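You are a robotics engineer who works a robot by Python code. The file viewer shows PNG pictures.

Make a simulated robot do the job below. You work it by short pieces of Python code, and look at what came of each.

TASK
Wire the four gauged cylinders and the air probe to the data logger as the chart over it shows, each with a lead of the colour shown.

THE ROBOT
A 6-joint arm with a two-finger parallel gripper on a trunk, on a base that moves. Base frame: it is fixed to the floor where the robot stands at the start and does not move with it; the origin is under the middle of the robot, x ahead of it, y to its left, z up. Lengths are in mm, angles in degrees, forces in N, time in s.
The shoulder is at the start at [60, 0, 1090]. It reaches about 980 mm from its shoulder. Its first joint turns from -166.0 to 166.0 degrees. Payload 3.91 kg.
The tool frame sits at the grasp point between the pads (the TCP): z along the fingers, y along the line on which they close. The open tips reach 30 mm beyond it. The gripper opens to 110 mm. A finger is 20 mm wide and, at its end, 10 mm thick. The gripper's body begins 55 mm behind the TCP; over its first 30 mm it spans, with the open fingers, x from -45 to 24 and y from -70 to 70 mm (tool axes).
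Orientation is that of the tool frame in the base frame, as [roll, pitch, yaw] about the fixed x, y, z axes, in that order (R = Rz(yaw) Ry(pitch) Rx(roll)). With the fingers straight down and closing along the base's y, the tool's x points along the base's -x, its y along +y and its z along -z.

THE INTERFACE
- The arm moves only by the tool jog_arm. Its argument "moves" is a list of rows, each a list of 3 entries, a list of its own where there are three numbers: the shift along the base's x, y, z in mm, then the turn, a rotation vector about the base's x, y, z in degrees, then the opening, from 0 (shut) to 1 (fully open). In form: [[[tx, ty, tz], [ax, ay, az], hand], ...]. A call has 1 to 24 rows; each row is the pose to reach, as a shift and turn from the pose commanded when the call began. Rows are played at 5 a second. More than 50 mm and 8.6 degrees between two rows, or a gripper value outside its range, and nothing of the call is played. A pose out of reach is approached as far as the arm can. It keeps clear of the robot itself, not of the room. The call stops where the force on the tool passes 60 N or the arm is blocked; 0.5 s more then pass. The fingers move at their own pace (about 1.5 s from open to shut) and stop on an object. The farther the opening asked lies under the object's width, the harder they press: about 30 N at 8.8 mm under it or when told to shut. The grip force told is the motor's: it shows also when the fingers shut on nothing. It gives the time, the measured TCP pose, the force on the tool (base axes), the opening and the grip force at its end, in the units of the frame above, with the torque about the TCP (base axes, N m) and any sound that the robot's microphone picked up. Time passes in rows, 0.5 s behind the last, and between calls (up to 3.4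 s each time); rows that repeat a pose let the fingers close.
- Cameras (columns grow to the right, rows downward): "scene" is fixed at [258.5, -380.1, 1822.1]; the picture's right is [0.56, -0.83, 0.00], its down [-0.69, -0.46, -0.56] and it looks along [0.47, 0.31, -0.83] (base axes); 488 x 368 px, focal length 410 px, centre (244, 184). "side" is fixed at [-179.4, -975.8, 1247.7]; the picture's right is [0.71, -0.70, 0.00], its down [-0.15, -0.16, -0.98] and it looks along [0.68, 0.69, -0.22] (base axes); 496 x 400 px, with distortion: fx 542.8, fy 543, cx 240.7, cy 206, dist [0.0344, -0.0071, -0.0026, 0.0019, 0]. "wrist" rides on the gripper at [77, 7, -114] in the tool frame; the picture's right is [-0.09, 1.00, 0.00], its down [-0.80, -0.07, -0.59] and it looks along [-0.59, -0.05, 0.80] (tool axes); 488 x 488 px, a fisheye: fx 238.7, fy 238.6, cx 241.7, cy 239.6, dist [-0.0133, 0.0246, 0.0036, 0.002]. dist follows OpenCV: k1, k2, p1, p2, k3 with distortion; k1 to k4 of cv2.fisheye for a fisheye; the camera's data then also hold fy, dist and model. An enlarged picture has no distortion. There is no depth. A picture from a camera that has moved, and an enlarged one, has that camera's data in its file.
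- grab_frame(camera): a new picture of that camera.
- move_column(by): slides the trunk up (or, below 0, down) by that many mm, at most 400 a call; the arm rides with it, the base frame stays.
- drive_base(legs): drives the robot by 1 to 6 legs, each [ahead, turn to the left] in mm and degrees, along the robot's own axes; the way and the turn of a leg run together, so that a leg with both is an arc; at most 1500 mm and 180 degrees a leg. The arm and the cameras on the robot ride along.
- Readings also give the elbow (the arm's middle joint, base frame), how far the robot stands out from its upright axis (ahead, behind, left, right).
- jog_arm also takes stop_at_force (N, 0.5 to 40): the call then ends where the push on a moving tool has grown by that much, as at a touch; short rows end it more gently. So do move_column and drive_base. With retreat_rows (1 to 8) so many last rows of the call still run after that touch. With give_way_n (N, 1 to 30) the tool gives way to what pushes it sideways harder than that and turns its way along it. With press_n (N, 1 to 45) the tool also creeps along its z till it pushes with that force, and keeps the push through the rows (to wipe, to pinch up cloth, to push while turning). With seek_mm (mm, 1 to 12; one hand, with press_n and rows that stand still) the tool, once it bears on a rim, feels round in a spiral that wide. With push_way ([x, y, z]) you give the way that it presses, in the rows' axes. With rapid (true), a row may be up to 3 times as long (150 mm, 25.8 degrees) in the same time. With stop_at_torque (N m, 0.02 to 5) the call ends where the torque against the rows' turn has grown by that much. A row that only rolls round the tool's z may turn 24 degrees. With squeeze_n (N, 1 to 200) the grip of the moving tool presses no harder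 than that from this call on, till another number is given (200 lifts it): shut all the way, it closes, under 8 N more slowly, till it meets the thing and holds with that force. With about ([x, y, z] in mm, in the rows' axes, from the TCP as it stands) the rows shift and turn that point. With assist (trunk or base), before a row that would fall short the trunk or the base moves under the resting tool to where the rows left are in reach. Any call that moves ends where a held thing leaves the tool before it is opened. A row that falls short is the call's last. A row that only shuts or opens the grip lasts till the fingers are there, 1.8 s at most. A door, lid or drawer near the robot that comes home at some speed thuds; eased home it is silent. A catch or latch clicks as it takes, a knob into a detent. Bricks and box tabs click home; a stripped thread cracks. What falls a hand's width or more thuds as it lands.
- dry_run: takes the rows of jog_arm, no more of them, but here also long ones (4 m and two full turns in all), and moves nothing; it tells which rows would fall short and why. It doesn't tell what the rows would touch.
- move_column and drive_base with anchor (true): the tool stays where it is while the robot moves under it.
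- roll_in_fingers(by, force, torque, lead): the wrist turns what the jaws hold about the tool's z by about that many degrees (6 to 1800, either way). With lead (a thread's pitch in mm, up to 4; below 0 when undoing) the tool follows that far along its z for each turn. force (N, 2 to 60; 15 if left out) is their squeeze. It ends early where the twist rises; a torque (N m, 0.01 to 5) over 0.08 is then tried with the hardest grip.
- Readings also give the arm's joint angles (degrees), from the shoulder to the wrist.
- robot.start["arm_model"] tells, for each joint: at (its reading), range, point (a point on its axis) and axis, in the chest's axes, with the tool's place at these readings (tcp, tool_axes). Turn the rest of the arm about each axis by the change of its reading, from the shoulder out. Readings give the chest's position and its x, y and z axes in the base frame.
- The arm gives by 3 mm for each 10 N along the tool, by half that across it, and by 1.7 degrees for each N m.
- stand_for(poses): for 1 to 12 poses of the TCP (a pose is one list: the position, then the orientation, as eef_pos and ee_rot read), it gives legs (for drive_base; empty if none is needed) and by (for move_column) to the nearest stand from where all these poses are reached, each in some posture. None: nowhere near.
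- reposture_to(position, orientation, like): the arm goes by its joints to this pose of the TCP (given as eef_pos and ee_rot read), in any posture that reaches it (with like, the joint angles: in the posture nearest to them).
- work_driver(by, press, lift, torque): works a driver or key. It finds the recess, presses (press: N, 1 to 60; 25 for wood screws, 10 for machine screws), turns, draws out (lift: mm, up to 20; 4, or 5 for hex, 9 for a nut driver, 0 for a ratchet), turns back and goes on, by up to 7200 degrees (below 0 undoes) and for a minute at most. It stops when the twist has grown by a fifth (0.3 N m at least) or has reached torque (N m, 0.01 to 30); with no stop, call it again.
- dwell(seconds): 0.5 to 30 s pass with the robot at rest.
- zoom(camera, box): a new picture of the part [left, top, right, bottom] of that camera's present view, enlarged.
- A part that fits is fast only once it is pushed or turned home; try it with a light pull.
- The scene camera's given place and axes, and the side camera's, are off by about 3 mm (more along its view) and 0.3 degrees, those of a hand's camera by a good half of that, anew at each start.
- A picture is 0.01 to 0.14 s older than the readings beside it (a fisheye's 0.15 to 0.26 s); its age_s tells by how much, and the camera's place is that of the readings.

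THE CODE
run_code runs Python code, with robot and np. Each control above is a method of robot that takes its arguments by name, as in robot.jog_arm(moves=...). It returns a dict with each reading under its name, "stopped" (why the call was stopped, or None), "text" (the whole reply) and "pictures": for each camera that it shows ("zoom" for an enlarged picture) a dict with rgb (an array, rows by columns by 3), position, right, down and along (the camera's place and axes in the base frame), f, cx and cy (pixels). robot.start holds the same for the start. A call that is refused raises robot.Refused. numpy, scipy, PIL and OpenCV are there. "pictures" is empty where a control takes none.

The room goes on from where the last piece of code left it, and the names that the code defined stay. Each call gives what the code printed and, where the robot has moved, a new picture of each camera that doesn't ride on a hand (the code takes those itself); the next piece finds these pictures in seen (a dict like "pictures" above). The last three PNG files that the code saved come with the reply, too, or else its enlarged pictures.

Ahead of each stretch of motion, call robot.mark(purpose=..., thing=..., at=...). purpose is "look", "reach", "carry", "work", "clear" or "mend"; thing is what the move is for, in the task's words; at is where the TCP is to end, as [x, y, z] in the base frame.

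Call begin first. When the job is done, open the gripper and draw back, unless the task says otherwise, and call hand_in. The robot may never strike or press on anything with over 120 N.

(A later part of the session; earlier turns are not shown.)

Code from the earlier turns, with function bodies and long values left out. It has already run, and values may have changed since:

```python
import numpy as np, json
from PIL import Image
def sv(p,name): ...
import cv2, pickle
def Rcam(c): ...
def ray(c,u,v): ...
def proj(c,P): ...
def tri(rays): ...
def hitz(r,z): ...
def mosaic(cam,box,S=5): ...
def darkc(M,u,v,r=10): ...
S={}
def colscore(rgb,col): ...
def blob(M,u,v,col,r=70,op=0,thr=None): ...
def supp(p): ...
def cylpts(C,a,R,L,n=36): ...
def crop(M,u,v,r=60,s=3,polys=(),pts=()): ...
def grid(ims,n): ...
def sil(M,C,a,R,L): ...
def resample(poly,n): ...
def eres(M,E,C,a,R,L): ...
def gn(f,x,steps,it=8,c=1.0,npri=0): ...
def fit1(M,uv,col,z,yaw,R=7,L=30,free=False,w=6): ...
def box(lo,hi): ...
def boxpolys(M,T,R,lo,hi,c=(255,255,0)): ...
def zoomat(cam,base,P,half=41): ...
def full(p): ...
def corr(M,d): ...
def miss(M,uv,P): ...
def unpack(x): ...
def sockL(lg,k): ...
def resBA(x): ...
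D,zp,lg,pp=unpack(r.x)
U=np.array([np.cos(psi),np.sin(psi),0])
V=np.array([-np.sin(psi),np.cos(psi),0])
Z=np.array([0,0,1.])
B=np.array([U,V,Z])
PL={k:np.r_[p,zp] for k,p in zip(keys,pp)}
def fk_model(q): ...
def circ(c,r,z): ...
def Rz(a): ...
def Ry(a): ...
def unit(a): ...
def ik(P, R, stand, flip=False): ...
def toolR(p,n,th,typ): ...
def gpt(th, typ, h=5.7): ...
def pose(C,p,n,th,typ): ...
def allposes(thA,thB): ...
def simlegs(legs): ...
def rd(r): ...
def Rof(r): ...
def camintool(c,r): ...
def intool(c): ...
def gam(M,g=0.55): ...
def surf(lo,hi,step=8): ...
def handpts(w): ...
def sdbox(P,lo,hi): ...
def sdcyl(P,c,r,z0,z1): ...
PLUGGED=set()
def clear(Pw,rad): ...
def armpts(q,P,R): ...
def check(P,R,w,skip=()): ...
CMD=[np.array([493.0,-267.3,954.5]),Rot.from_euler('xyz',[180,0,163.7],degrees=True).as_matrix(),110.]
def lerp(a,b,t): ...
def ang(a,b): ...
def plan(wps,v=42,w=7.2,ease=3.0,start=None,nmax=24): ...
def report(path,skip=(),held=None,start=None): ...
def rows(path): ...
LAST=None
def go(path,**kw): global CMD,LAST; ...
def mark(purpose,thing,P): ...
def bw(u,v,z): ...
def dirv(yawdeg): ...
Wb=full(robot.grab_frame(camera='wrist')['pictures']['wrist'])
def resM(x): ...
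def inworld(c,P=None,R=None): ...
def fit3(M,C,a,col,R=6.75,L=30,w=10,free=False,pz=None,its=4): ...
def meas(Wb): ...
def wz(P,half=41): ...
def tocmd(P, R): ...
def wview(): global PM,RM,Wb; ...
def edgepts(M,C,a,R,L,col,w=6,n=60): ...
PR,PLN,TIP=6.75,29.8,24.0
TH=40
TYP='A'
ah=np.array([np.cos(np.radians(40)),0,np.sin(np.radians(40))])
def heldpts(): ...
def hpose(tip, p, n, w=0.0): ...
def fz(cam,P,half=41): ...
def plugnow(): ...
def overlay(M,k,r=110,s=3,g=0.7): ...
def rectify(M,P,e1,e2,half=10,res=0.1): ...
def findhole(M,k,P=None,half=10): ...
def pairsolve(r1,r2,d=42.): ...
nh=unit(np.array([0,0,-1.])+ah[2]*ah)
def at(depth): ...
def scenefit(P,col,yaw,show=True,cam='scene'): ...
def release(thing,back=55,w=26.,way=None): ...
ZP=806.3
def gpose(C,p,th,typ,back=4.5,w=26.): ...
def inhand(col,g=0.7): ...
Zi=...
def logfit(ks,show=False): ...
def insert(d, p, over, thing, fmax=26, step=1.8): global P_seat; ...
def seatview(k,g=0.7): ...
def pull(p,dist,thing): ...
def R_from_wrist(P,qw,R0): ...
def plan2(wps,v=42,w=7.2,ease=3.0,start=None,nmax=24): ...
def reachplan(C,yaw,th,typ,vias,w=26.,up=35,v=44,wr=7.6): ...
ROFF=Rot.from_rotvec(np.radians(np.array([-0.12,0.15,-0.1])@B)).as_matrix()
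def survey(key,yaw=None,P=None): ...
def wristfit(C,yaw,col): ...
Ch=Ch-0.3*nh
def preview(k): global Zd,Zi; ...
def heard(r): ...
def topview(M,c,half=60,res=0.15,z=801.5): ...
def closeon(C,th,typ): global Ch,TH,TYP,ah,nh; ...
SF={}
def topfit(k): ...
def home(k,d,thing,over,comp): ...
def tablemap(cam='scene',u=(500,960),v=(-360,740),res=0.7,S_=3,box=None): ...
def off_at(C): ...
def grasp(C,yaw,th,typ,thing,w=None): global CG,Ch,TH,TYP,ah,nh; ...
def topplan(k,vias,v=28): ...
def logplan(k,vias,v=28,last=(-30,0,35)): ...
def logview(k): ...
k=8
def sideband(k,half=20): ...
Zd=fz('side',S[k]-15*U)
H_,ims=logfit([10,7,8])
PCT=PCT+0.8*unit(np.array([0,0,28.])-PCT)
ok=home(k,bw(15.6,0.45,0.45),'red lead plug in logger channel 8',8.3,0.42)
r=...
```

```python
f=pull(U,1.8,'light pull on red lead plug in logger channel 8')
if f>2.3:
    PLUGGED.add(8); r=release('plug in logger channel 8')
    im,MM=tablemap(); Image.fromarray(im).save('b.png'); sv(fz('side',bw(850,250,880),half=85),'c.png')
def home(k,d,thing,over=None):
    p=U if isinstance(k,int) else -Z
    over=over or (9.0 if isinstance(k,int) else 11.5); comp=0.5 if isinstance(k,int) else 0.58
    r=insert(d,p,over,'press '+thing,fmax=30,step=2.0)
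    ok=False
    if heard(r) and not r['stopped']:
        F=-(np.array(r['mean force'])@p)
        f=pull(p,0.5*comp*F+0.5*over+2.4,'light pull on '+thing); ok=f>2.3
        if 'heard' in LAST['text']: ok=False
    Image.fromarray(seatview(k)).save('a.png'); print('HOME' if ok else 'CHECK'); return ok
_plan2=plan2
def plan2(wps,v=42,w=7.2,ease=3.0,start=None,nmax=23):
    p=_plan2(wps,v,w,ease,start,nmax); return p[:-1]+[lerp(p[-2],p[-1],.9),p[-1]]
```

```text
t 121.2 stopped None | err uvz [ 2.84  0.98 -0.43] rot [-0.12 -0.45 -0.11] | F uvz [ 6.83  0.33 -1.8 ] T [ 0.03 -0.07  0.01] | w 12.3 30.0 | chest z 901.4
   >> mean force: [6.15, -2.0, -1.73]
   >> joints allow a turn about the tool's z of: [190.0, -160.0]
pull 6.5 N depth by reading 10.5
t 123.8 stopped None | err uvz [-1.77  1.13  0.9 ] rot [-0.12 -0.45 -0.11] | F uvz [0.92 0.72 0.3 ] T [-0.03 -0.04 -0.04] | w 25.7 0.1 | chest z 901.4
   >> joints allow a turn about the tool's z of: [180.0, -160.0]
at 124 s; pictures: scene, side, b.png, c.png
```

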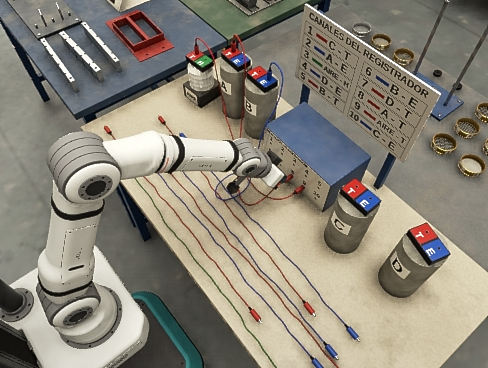

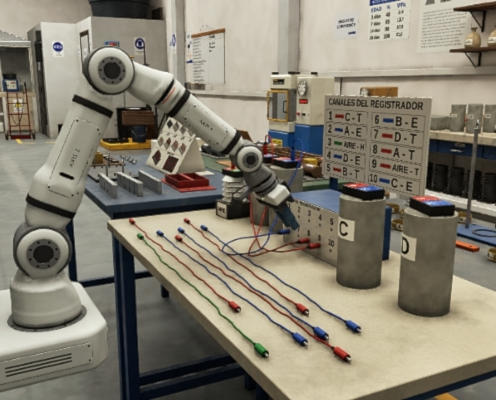

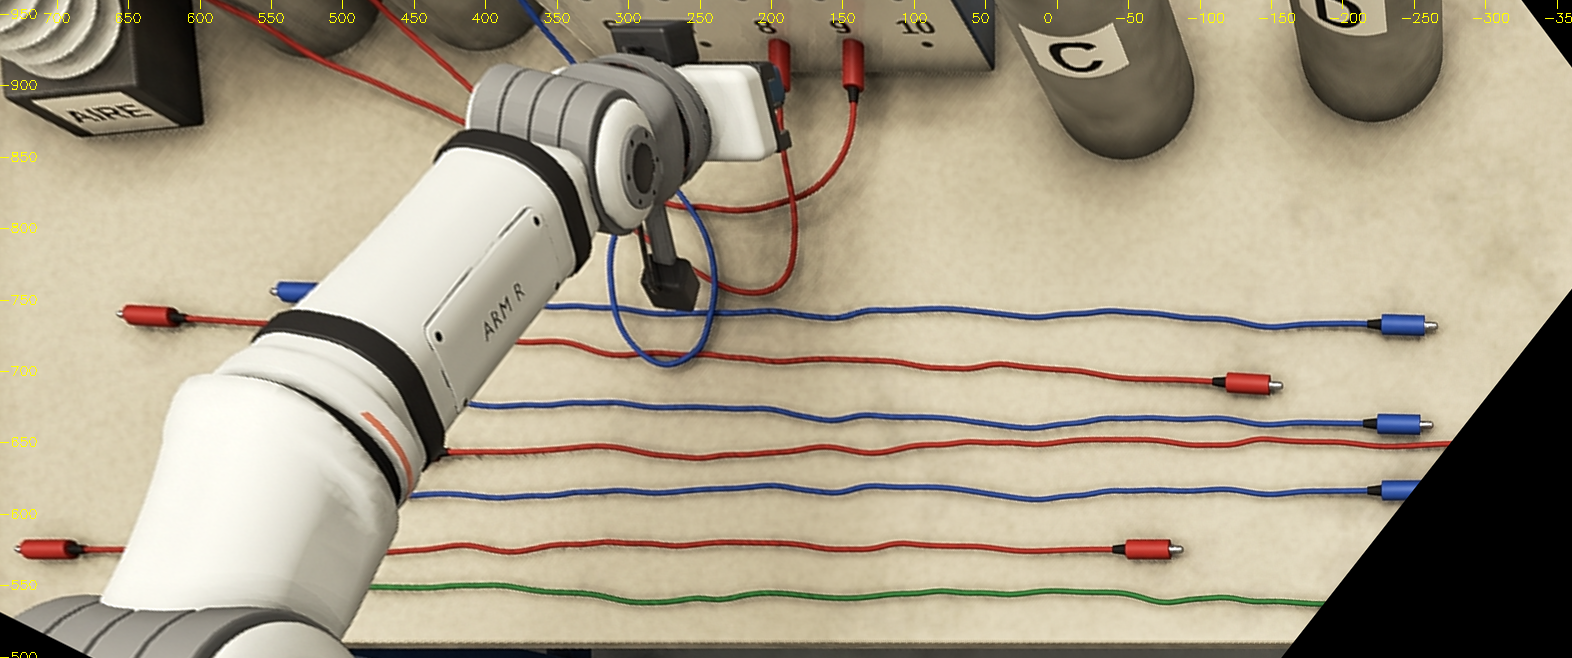

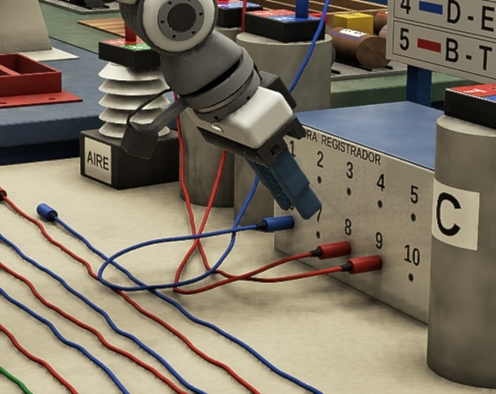

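```python
_hand0=handpts
def handpts(w):
    a=surf([-45,-26,-100],[-24,26,-55]); return np.vstack([_hand0(w),np.c_[a,np.zeros(len(a))]])
Cs,ys,im2=scenefit(PL[(7,'L')],'r',72.5,cam='side'); print(B@(Cs-PL[(7,'L')])); Image.fromarray(im2).save('b.png')
if np.linalg.norm((Cs-PL[(7,'L')])[:2])<6:
    Cn=np.r_[PL[(7,'L')][:2],ZP]; Cn=Cn+off_at(Cn); yw=72.6
    g,path=reachplan(Cn,yw,35,'B',[(bw(800,230,930),.2),(bw(650,410,900),.92)],v=36)
    ok=report(path); print(ok)
    if ok:
        mark('reach','red lead for channel 7, its left plug',g[0]); r=go(path)
        C,yaw,e,n=wristfit(Cn,yw,'r')
```

```text
side plug [641.97 446.42 806.3 ] yaw 71.5 e 0.2 54
[-0.87 -2.02  0.38]
rows 16 step 28 mm 7.5 deg dq max [2. 2. 0. 2. 4. 2. 9.] 
 qmin [ -11.    7.    0.  109.    9.   18. -116.] qmax [  6.  18.   0. 125.  51.  46. -12.] 
 clearance {'table': (34.2, 16), 'plug8': (38.1, 1), 'plug6': (84.5, 4)}
True
t 127.3 stopped None | err uvz [-0.74 -0.64 -0.01] rot [-0.01 -0.26  0.01] | F uvz [ 0.37 -1.14 -0.6 ] T [-0.02 -0.02  0.  ] | w 25.7 0.1 | chest z 901.4
   >> joints allow a turn about the tool's z of: [280.0, -50.0]
cam-cmd uvz [0.75 0.17 1.43] rot [ 0.02 -0.44  0.11]
wrist plug [643.24 449.07 806.3 ] diff [-0.18 -1.31  0.  ] yaw 72.6 e 0.43 n 50
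at 127 s; pictures: scene, side, b.png, a.png
```

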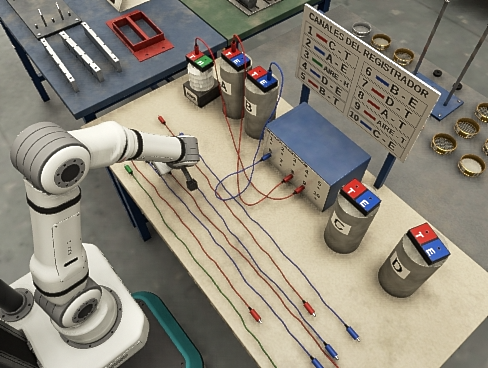

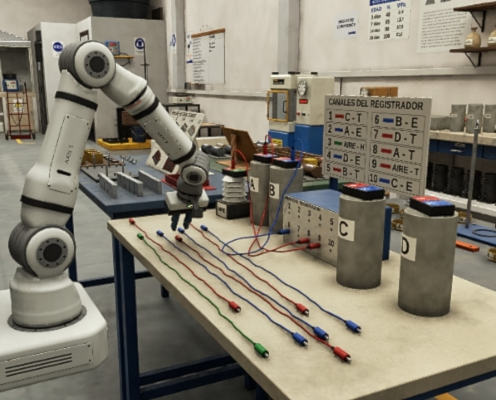

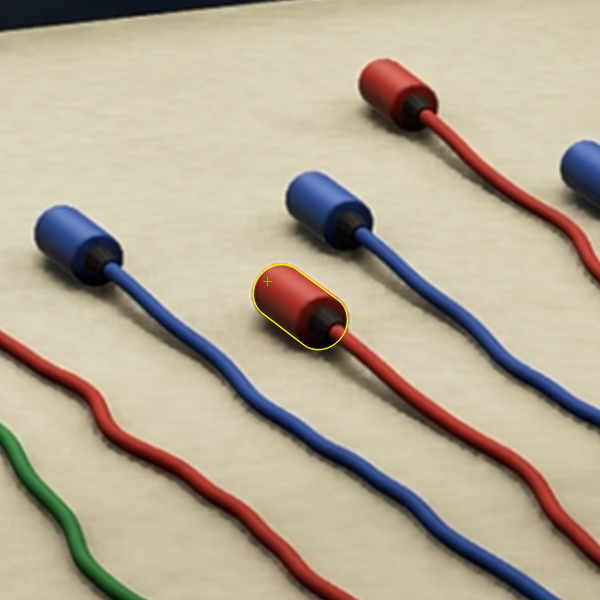

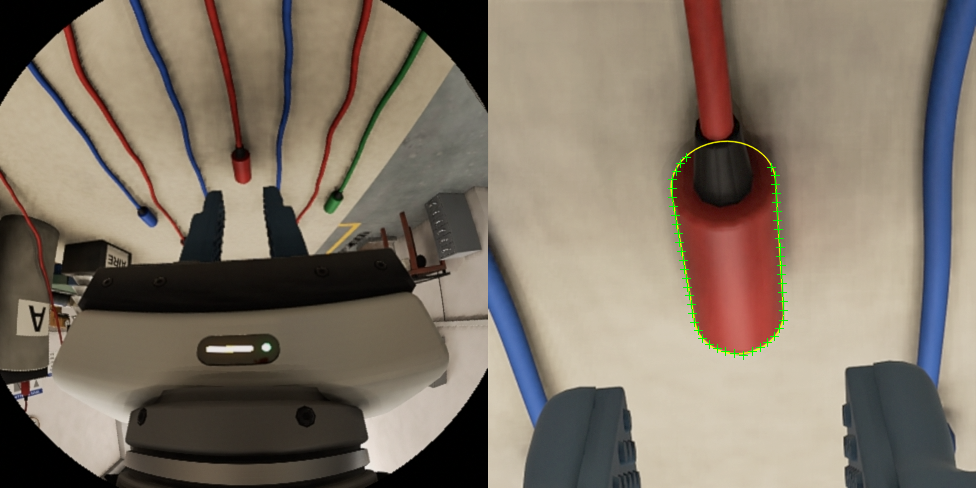

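```python
HG=7.4
r=grasp(C,yaw,35,'B','red lead for channel 7, its left plug')
Zh,im0=inhand('r'); Image.fromarray(im0).save('c.png')
k=7
path,ok=logplan(k,[(bw(5,-5,70),.06),(bw(800,290,935),.7)],last=(-18,3,40))
def logview(k,ks=()):
    preview(k); ry,Q,c,im=findhole(Zi,k,half=9); C_,ax_=plugnow(); tip=C_+ax_*TIP; d=Q-tip; print('plane hit - tip',B@d,round(c,2))
    if len(ks)>=2:
        H_,ims=logfit(list(ks)+[k]); d=H_-tip; print('grid - tip',B@d)
    Image.fromarray(np.hstack([sideband(k),overlay(Zi,k,r=175,s=2)])).save('b.png'); return d
if ok and 11.5<r['width']<14:
    mark('carry','red lead plug to logger channel 7',hpose(S[k]+9*U,U,Z)[0])
    r=go(path); d=logview(k,[10,5])
```

```text
t 129.1 stopped None | err uvz [ 1.4  -0.58  0.89] rot [-0.02 -0.18  0.04] | F uvz [-0.35 -0.22  0.4 ] T [-0.   -0.03  0.04] | w 12.7 30.3 | chest z 901.4
   >> mean force: [-0.19, -0.68, 1.48]
   >> joints allow a turn about the tool's z of: [290.0, -50.0]
cam-cmd uvz [ 1.22 -0.99  0.79] rot [ 0.09 -0.3   0.17]
rows 18 step 28 mm 7.6 deg dq max [ 1.  4.  0.  1.  5.  3. 11.] 
 qmin [ -12.    7.    0.  110.   -3.   12. -121.] qmax [  0.  23.   0. 126.  56.  43.   4.] 
 clearance {'held/logger': (16.6, 18), 'logger': (31.4, 18), 'plug6': (32.7, 16), 'held/plug6': (42.6, 14)}
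t 133.1 stopped None | err uvz [-0.77  1.39  1.03] rot [-0.28 -0.05 -0.13] | F uvz [ 0.48  0.47 -0.2 ] T [ 0.03 -0.01  0.01] | w 12.6 30.0 | chest z 901.4
   >> joints allow a turn about the tool's z of: [170.0, -180.0]
cam-cmd uvz [-0.71  1.05  0.15] rot [-0.37 -0.03 -0.03]
plane hit - tip [18.   -0.64  0.49] 0.91
 hole 10 [-0.   -2.54  0.02] 0.94; hole 5 [-0.  -4.  -2.2] 0.29; hole 7 [ 0.   -0.63  0.51] 0.91;
 shift uvz [-1.35 -0.6   0.98] yaw -0.33 rms 0.04
grid - tip [16.65 -0.6   0.98]
at 133 s; pictures: scene, side, c.png, a.png, b.png
```

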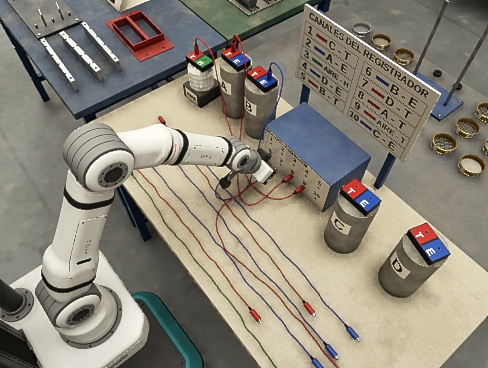

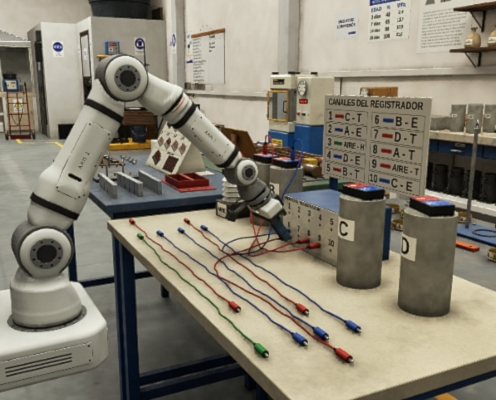

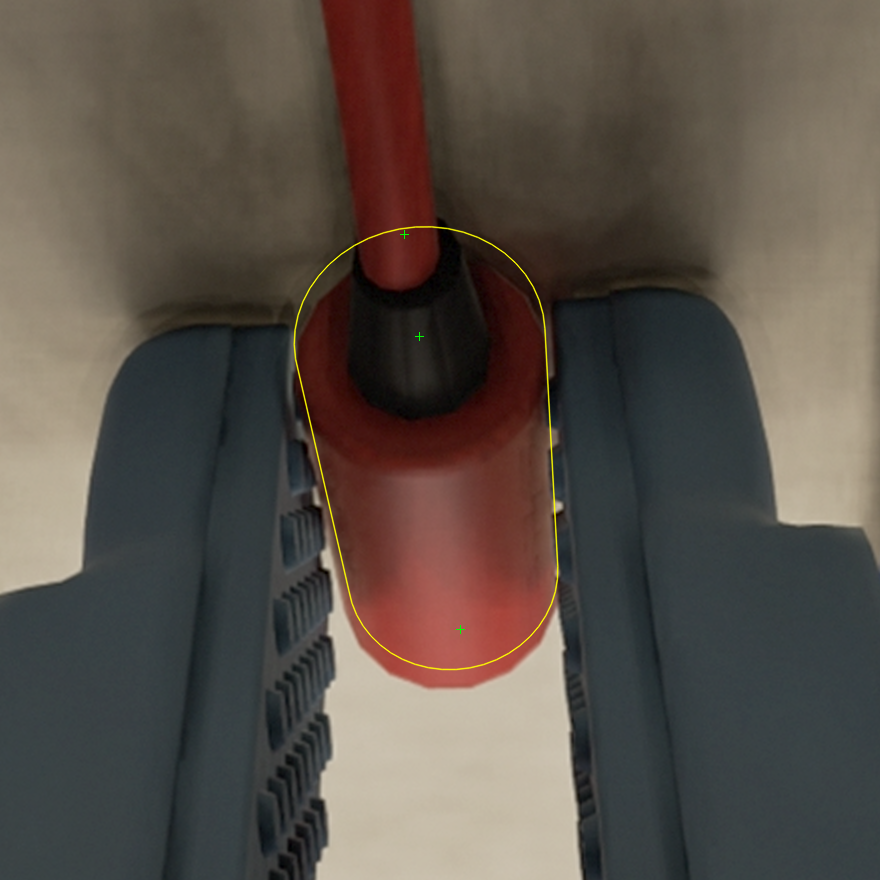

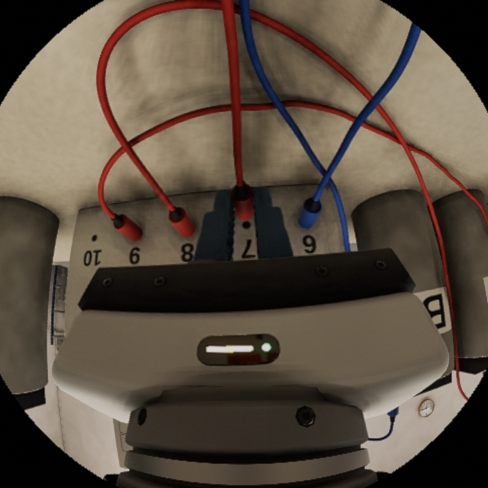

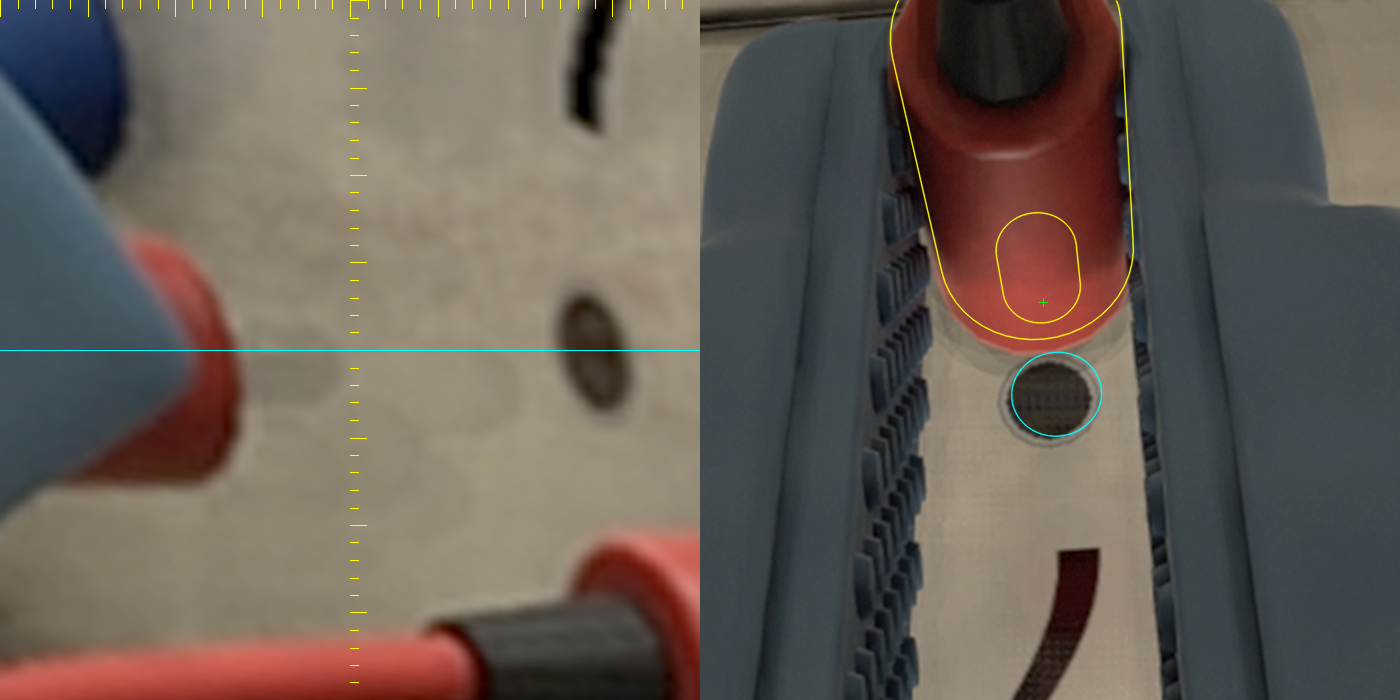

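```python
ok=home(k,bw(14.9,-0.6,0.25),'red lead plug in logger channel 7')
if ok:
    PLUGGED.add(7); r=release('plug in logger channel 7')
    im,MM=tablemap(); Image.fromarray(im).save('b.png'); sv(fz('side',bw(580,-280,806),half=60),'c.png')
```

```text
t 136.2 stopped None | err uvz [-7.52  1.75  0.38] rot [-0.21  1.15  0.03] | F uvz [-18.2    1.34  -0.2 ] T [0.05 0.39 0.03] | w 12.6 29.9 | chest z 901.4
   >> mean force: [-16.4, 7.08, -0.53]
   >> joints allow a turn about the tool's z of: [170.0, -180.0]
   >> heard: snap
depth by reading 10.5
t 137.3 stopped None | err uvz [ 2.52  0.59 -0.72] rot [-0.2  -0.15  0.13] | F uvz [ 8.72  3.25 -3.2 ] T [ 0.03 -0.07  0.09] | w 12.6 30.0 | chest z 901.9
   >> mean force: [8.46, -0.14, -3.9]
   >> joints allow a turn about the tool's z of: [170.0, -180.0]
pull 8.1 N depth by reading 9.2
cam-cmd uvz [3.94 1.52 1.33] rot [-0.39 -0.18  0.18]
HOME
t 139.9 stopped None | err uvz [-0.6   1.33  2.01] rot [-0.2  -0.05  0.13] | F uvz [0.7  0.12 0.4 ] T [-0.02  0.    0.  ] | w 25.9 0.0 | chest z 900.6
   >> joints allow a turn about the tool's z of: [170.0, -180.0]
at 140 s; pictures: scene, side, a.png, b.png, c.png
```

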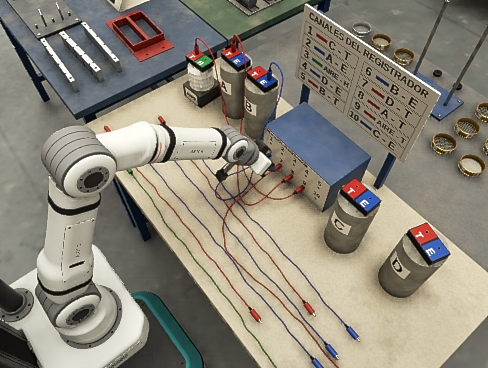

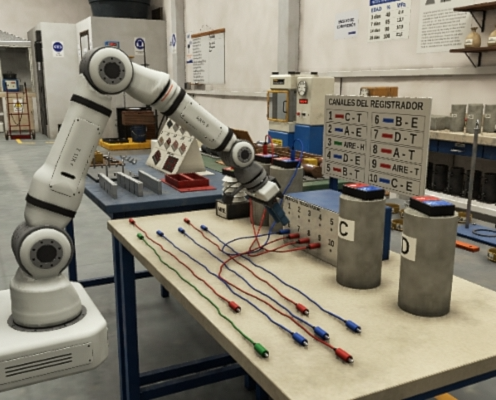

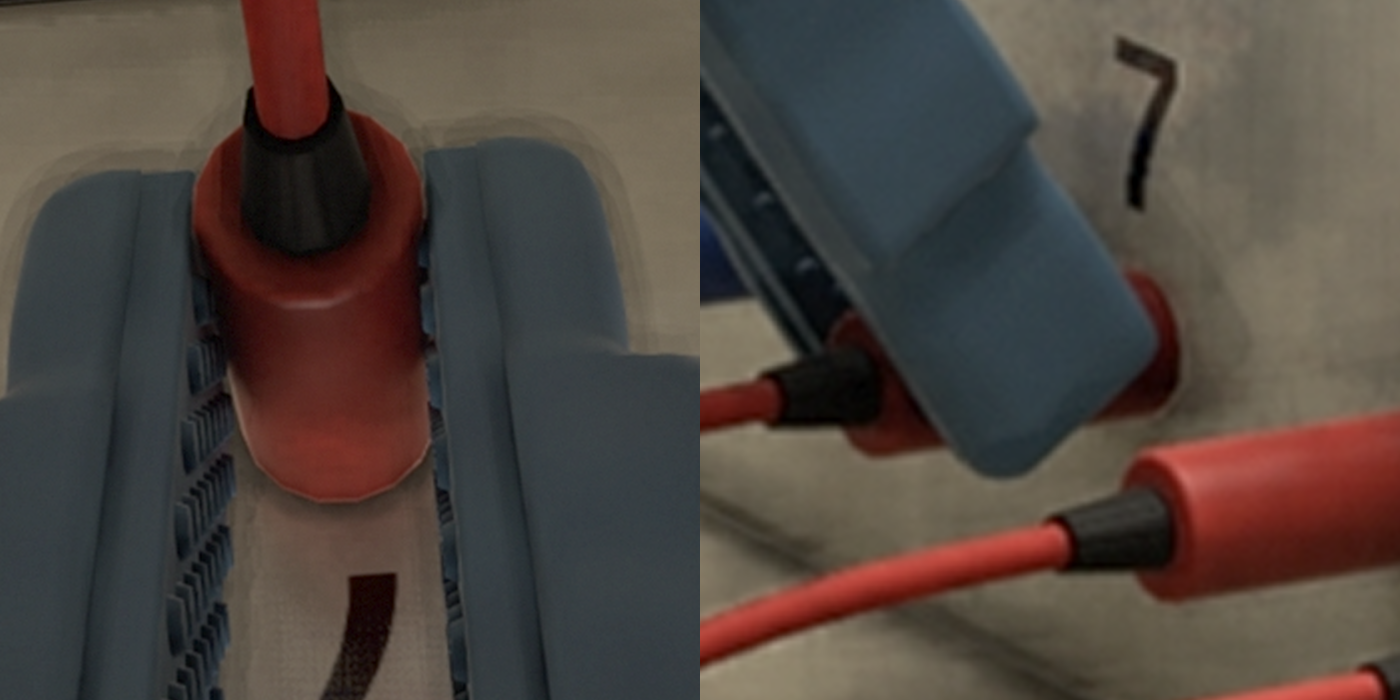

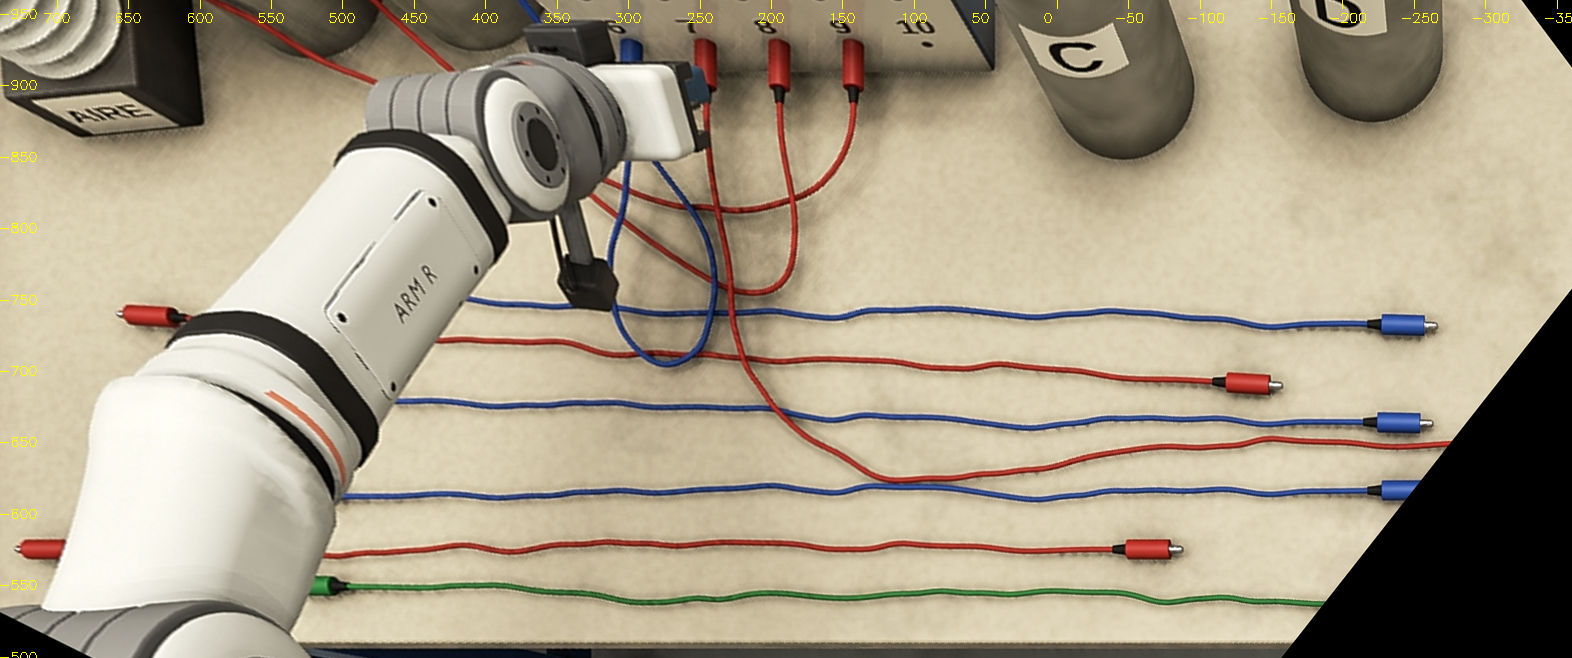

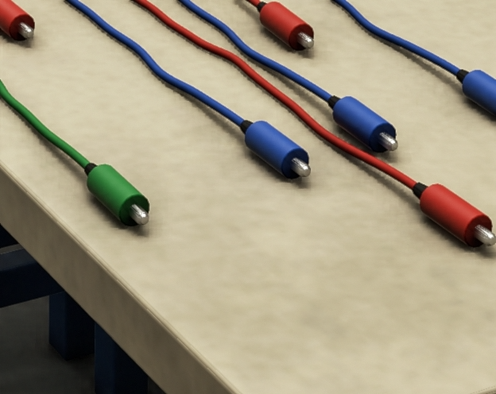

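```python
def home(k,d,thing,over=None):
    p=U if isinstance(k,int) else -Z
    over=over or (8.8 if isinstance(k,int) else 11.5); comp=0.45 if isinstance(k,int) else 0.57
    r=insert(d,p,over,'press '+thing,fmax=30,step=2.0)
    ok=False
    if heard(r) and not r['stopped']:
        F=-(np.array(r['mean force'])@p)
        f=pull(p,0.6*comp*F+0.4*over+(1.7 if isinstance(k,int) else 2.4),'light pull on '+thing); ok=f>2.3
        if 'heard' in LAST['text']: ok=False
    Image.fromarray(seatview(k)).save('a.png'); print('HOME' if ok else 'CHECK'); return ok
Cs,ys,im2=scenefit(PL[(7,'R')],'r',-108,cam='side'); print(B@(Cs-PL[(7,'R')])); Image.fromarray(im2).save('b.png')
Cn=Cs+off_at(Cs)+bw(.5,1,0); yw=ys
g,path=reachplan(Cn,yw,40,'A',[(bw(790,160,935),.15),(bw(660,-260,900),.92)])
ok=report(path); print(ok)
if ok:
    mark('reach','red lead from channel 7, its right plug',g[0]); r=go(path)
    C,yaw,e,n=wristfit(Cn,yw,'r')
```

```text
side plug [ 649.5  -323.65  806.3 ] yaw -107.7 e 0.34 36
[ 0.09 -5.78  0.38]
rows 19 step 38 mm 7.7 deg dq max [3. 3. 0. 3. 4. 1. 6.] 
 qmin [  0.  10.   0.  97. -55.  17. -92.] qmax [ 45.  32.   0. 117.  -2.  34.   3.] 
 clearance {'table': (34.3, 19), 'plug7': (39.2, 1), 'plug8': (71.4, 3), 'C': (76.7, 8)}
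True
t 144.1 stopped None | err uvz [-1.07 -1.18  2.29] rot [ 0.18 -0.39 -0.03] | F uvz [ 0.4  -0.92 -0.2 ] T [ 0.   -0.01  0.  ] | w 25.9 0.1 | chest z 900.6
   >> joints allow a turn about the tool's z of: [260.0, -80.0]
cam-cmd uvz [0.54 0.46 0.09] rot [ 0.13 -0.47 -0.04]
wrist plug [ 651.23 -321.28  806.3 ] diff [-1.27  0.78  0.  ] yaw -107.5 e 0.14 n 54
at 144 s; pictures: scene, side, b.png, a.png
```

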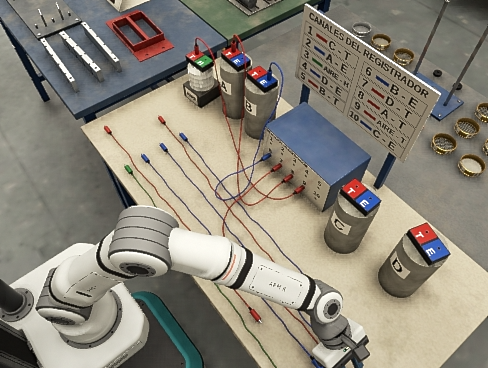

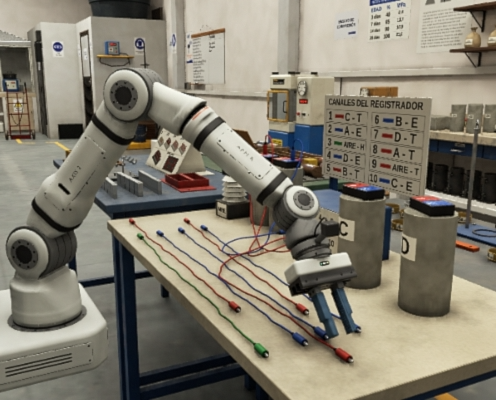

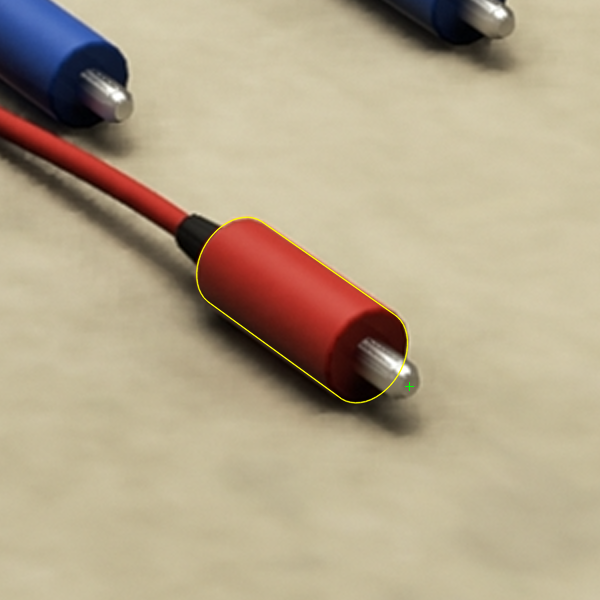

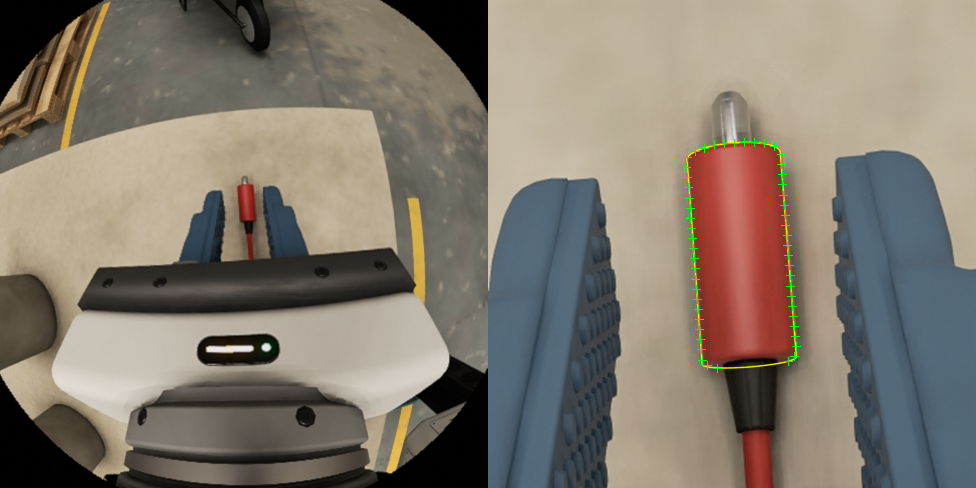

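```python
def refit_axial(col):
    # slide the in-hand model along its axis till the shoulder's outline fits
    global Ch
    Zh=intool(zoomat('wrist',intool(Wb),Ch)); best=[]
    E=edgepts(Zh,Ch,ah,PR,PLN,col,w=22,n=160)
    fw=unit(np.diff(proj(Zh,[Ch,Ch+ah]),axis=0)[0]); E=E[E[:,2:]@fw>0.85]
    if len(E)>=4:
        ts=np.arange(-5,5,.05); c=[np.median(np.abs(eres(Zh,E,Ch+ah*t,ah,PR,PLN-0.6))) for t in ts]; t=ts[int(np.argmin(c))]
        print('axial refit %.2f from %d points'%(t,len(E))); Ch=Ch+ah*t
    return crop(gam(Zh,.7),244,244,r=220,s=2,polys=[(sil(Zh,Ch,ah,PR,PLN),(255,255,0))],pts=[(proj(Zh,Ch+ah*TIP)[0],(0,255,0))])
def topplan(k,vias,n=-U,v=28,last=(45,40)):
    n=unit(n); tgt=hpose(S[k]+14*Z,-Z,n)
    path=plan2([(CMD[0]+vias[0][0],vias[0][1],0.)]+[(P,t,0.) for P,t in vias[1:]]+[(tgt[0]+last[0]*n+last[1]*Z,.97,0.),tgt],v=v,w=7.4)
    return path,report(path,skip=('table',),held=heldpts())
def topview_(k):
    preview(k); d=topfit(k); Image.fromarray(np.hstack([sideband(k),overlay(Zi,k,r=175,s=2)])).save('b.png'); return d
r=grasp(C,yaw,40,'A','red lead from channel 7, its right plug')
Image.fromarray(refit_axial('r')).save('c.png')
k='D-T'
for kk in('C-T','C-E','D-T','D-E'): S[kk]=SF[kk]+bw(1.5,1.0,0)
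nD=unit(-U+0.27*V)
path,ok=topplan(k,[(bw(0,10,110),.08),(bw(720,-240,1060),.6)],n=nD,v=32)
if ok and 11.5<r['width']<14:
    mark('carry','red lead plug to cylinder D, socket T',hpose(S[k]-9*Z,-Z,nD)[0])
    r=go(path); d=topview_(k)
```

```text
t 146.0 stopped None | err uvz [-1.16  0.65  1.19] rot [-0.02 -0.23  0.08] | F uvz [-1.93 -0.21  5.  ] T [-0.05  0.13 -0.04] | w 12.8 29.3 | chest z 900.6
   >> mean force: [-1.42, -0.82, 3.02]
   >> joints allow a turn about the tool's z of: [260.0, -80.0]
cam-cmd uvz [-0.57  1.13  0.79] rot [-0.01 -0.22  0.26]
axial refit 1.10 from 23 points
rows 24 step 31 mm 7.3 deg dq max [1. 4. 0. 4. 5. 0. 3.] 
 qmin [ 37.  19.   0.  59. -60.  31. -86.] qmax [ 46.  36.   0.  98.  25.  40. -34.] 
 clearance {'held/D': (14.0, 24), 'D': (29.6, 24), 'C': (166.3, 1)}
t 151.3 stopped None | err uvz [ 0.2  -0.84  0.07] rot [ 0.08 -0.11  0.21] | F uvz [0.76 0.25 0.4 ] T [-0.01 -0.01  0.04] | w 12.8 29.7 | chest z 900.6
   >> joints allow a turn about the tool's z of: [200.0, -140.0]
cam-cmd uvz [0.57 0.49 0.04] rot [-0.1  -0.02  0.13]
plane hit - tip [ -1.17   1.48 -14.  ] 0.93
pair - tip [ -1.89   1.69 -13.66] 0.96 hole vs fixed [-0.39  2.69  0.34]
side lateral axis [ 0.7  -0.72  0.  ]
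at 151 s; pictures: scene, side, c.png, a.png, b.png
```

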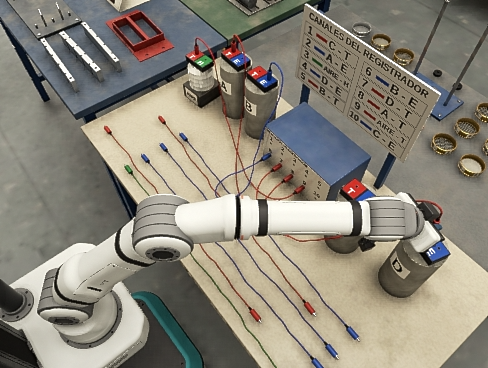

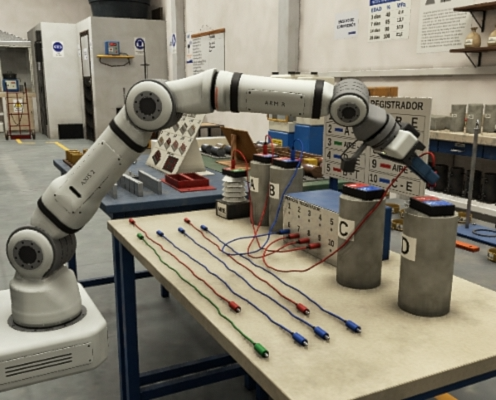

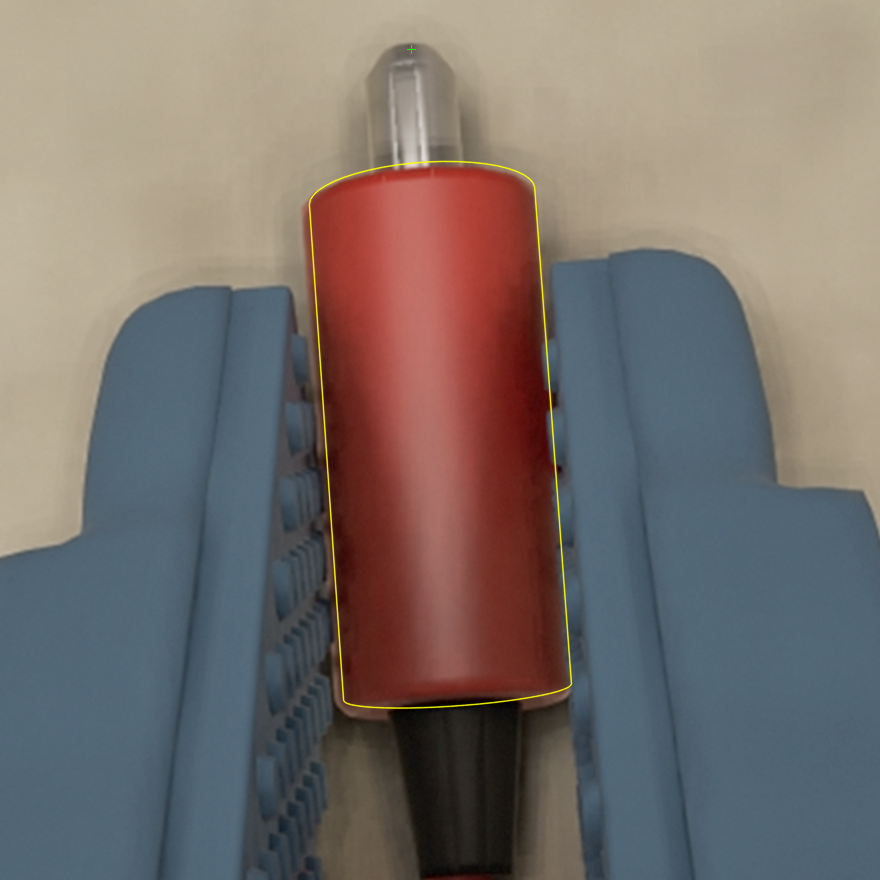

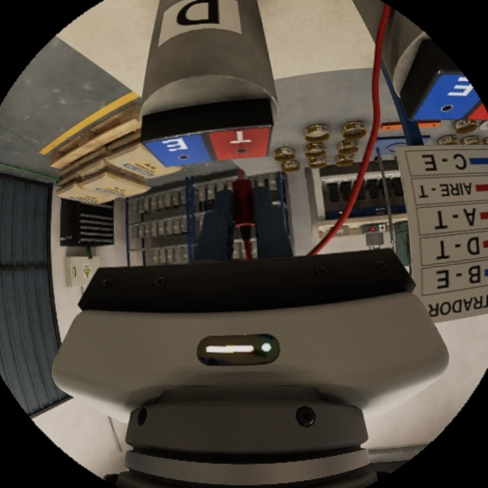

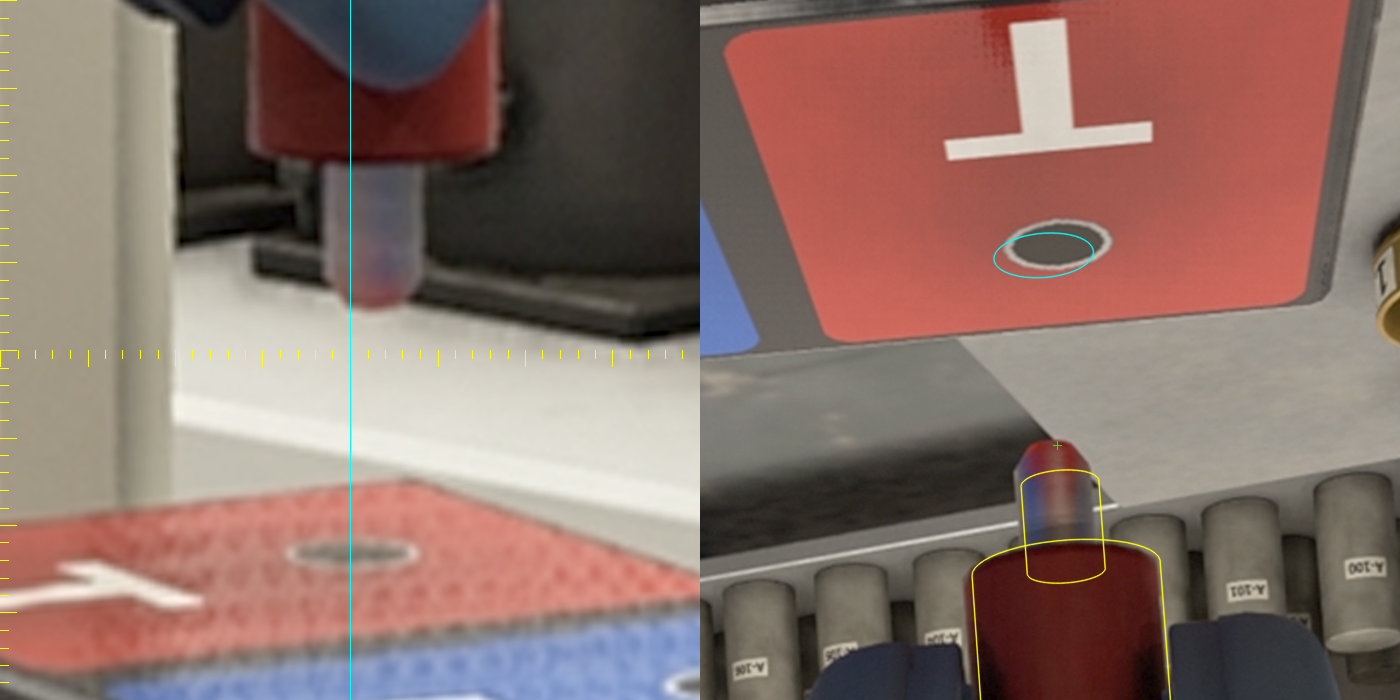

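```python
ok=home(k,bw(-0.4,1.55,-13.8),'red lead plug in cylinder D, socket T')
if ok:
    PLUGGED.add(k); r=release('plug in cylinder D, socket T')
    im,MM=tablemap(); Image.fromarray(im).save('b.png'); sv(fz('side',bw(850,80,900),half=120),'c.png')
def grasp(C,yaw,th,typ,thing,w=None):
    global TH,TYP,ah,Ch,nh,CG
    w=CMD[2] if w is None else w
    p=dirv(yaw); g=gpose(C,p,th,typ,w=w)
    path=plan([(g[0]+14*Z,g[1],w),g],v=13,ease=2)+[g,(g[0],g[1],0.)]
    mark('reach',thing,g[0]); r=go(path)
    TH,TYP=th,typ; R=ROFF@g[1]; ah=R.T@p; nh=R.T@Z; Ch=R.T@(C-g[0]); CG=C
    Ch=Ch-nh*(HG-(6.85 if r['mean force'][2]>0.5 else 6.5)); Ch[1]=0.05
    wview(); return r
```

```text
t 155.0 stopped None | err uvz [-0.55 -0.45 11.37] rot [-0.63 -1.27 -0.06] | F uvz [ 2.55 -2.01 15.3 ] T [-0.17 -0.34 -0.04] | w 12.8 30.4 | chest z 901.1
   >> mean force: [1.05, -2.71, 14.68]
   >> joints allow a turn about the tool's z of: [210.0, -130.0]
   >> heard: snap
depth by reading 9.1
t 156.1 stopped None | err uvz [ 1.32  0.89 -0.35] rot [-0.06  0.13  0.08] | F uvz [ 1.25 -1.59 -3.  ] T [-0.04  0.01 -0.01] | w 12.8 30.0 | chest z 901.4
   >> mean force: [0.92, -1.82, -2.81]
   >> joints allow a turn about the tool's z of: [210.0, -130.0]
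pull 2.8 N depth by reading 8.8
cam-cmd uvz [ 0.92  0.76 -1.22] rot [-0.21  0.04  0.01]
HOME
t 158.0 stopped None | err uvz [0.15 2.4  0.28] rot [-0.14 -0.16 -0.02] | F uvz [ 1.01  0.12 -1.  ] T [-0.01 -0.01  0.  ] | w 25.7 0.1 | chest z 901.5
   >> joints allow a turn about the tool's z of: [210.0, -130.0]
at 158 s; pictures: scene, side, a.png, b.png, c.png
```

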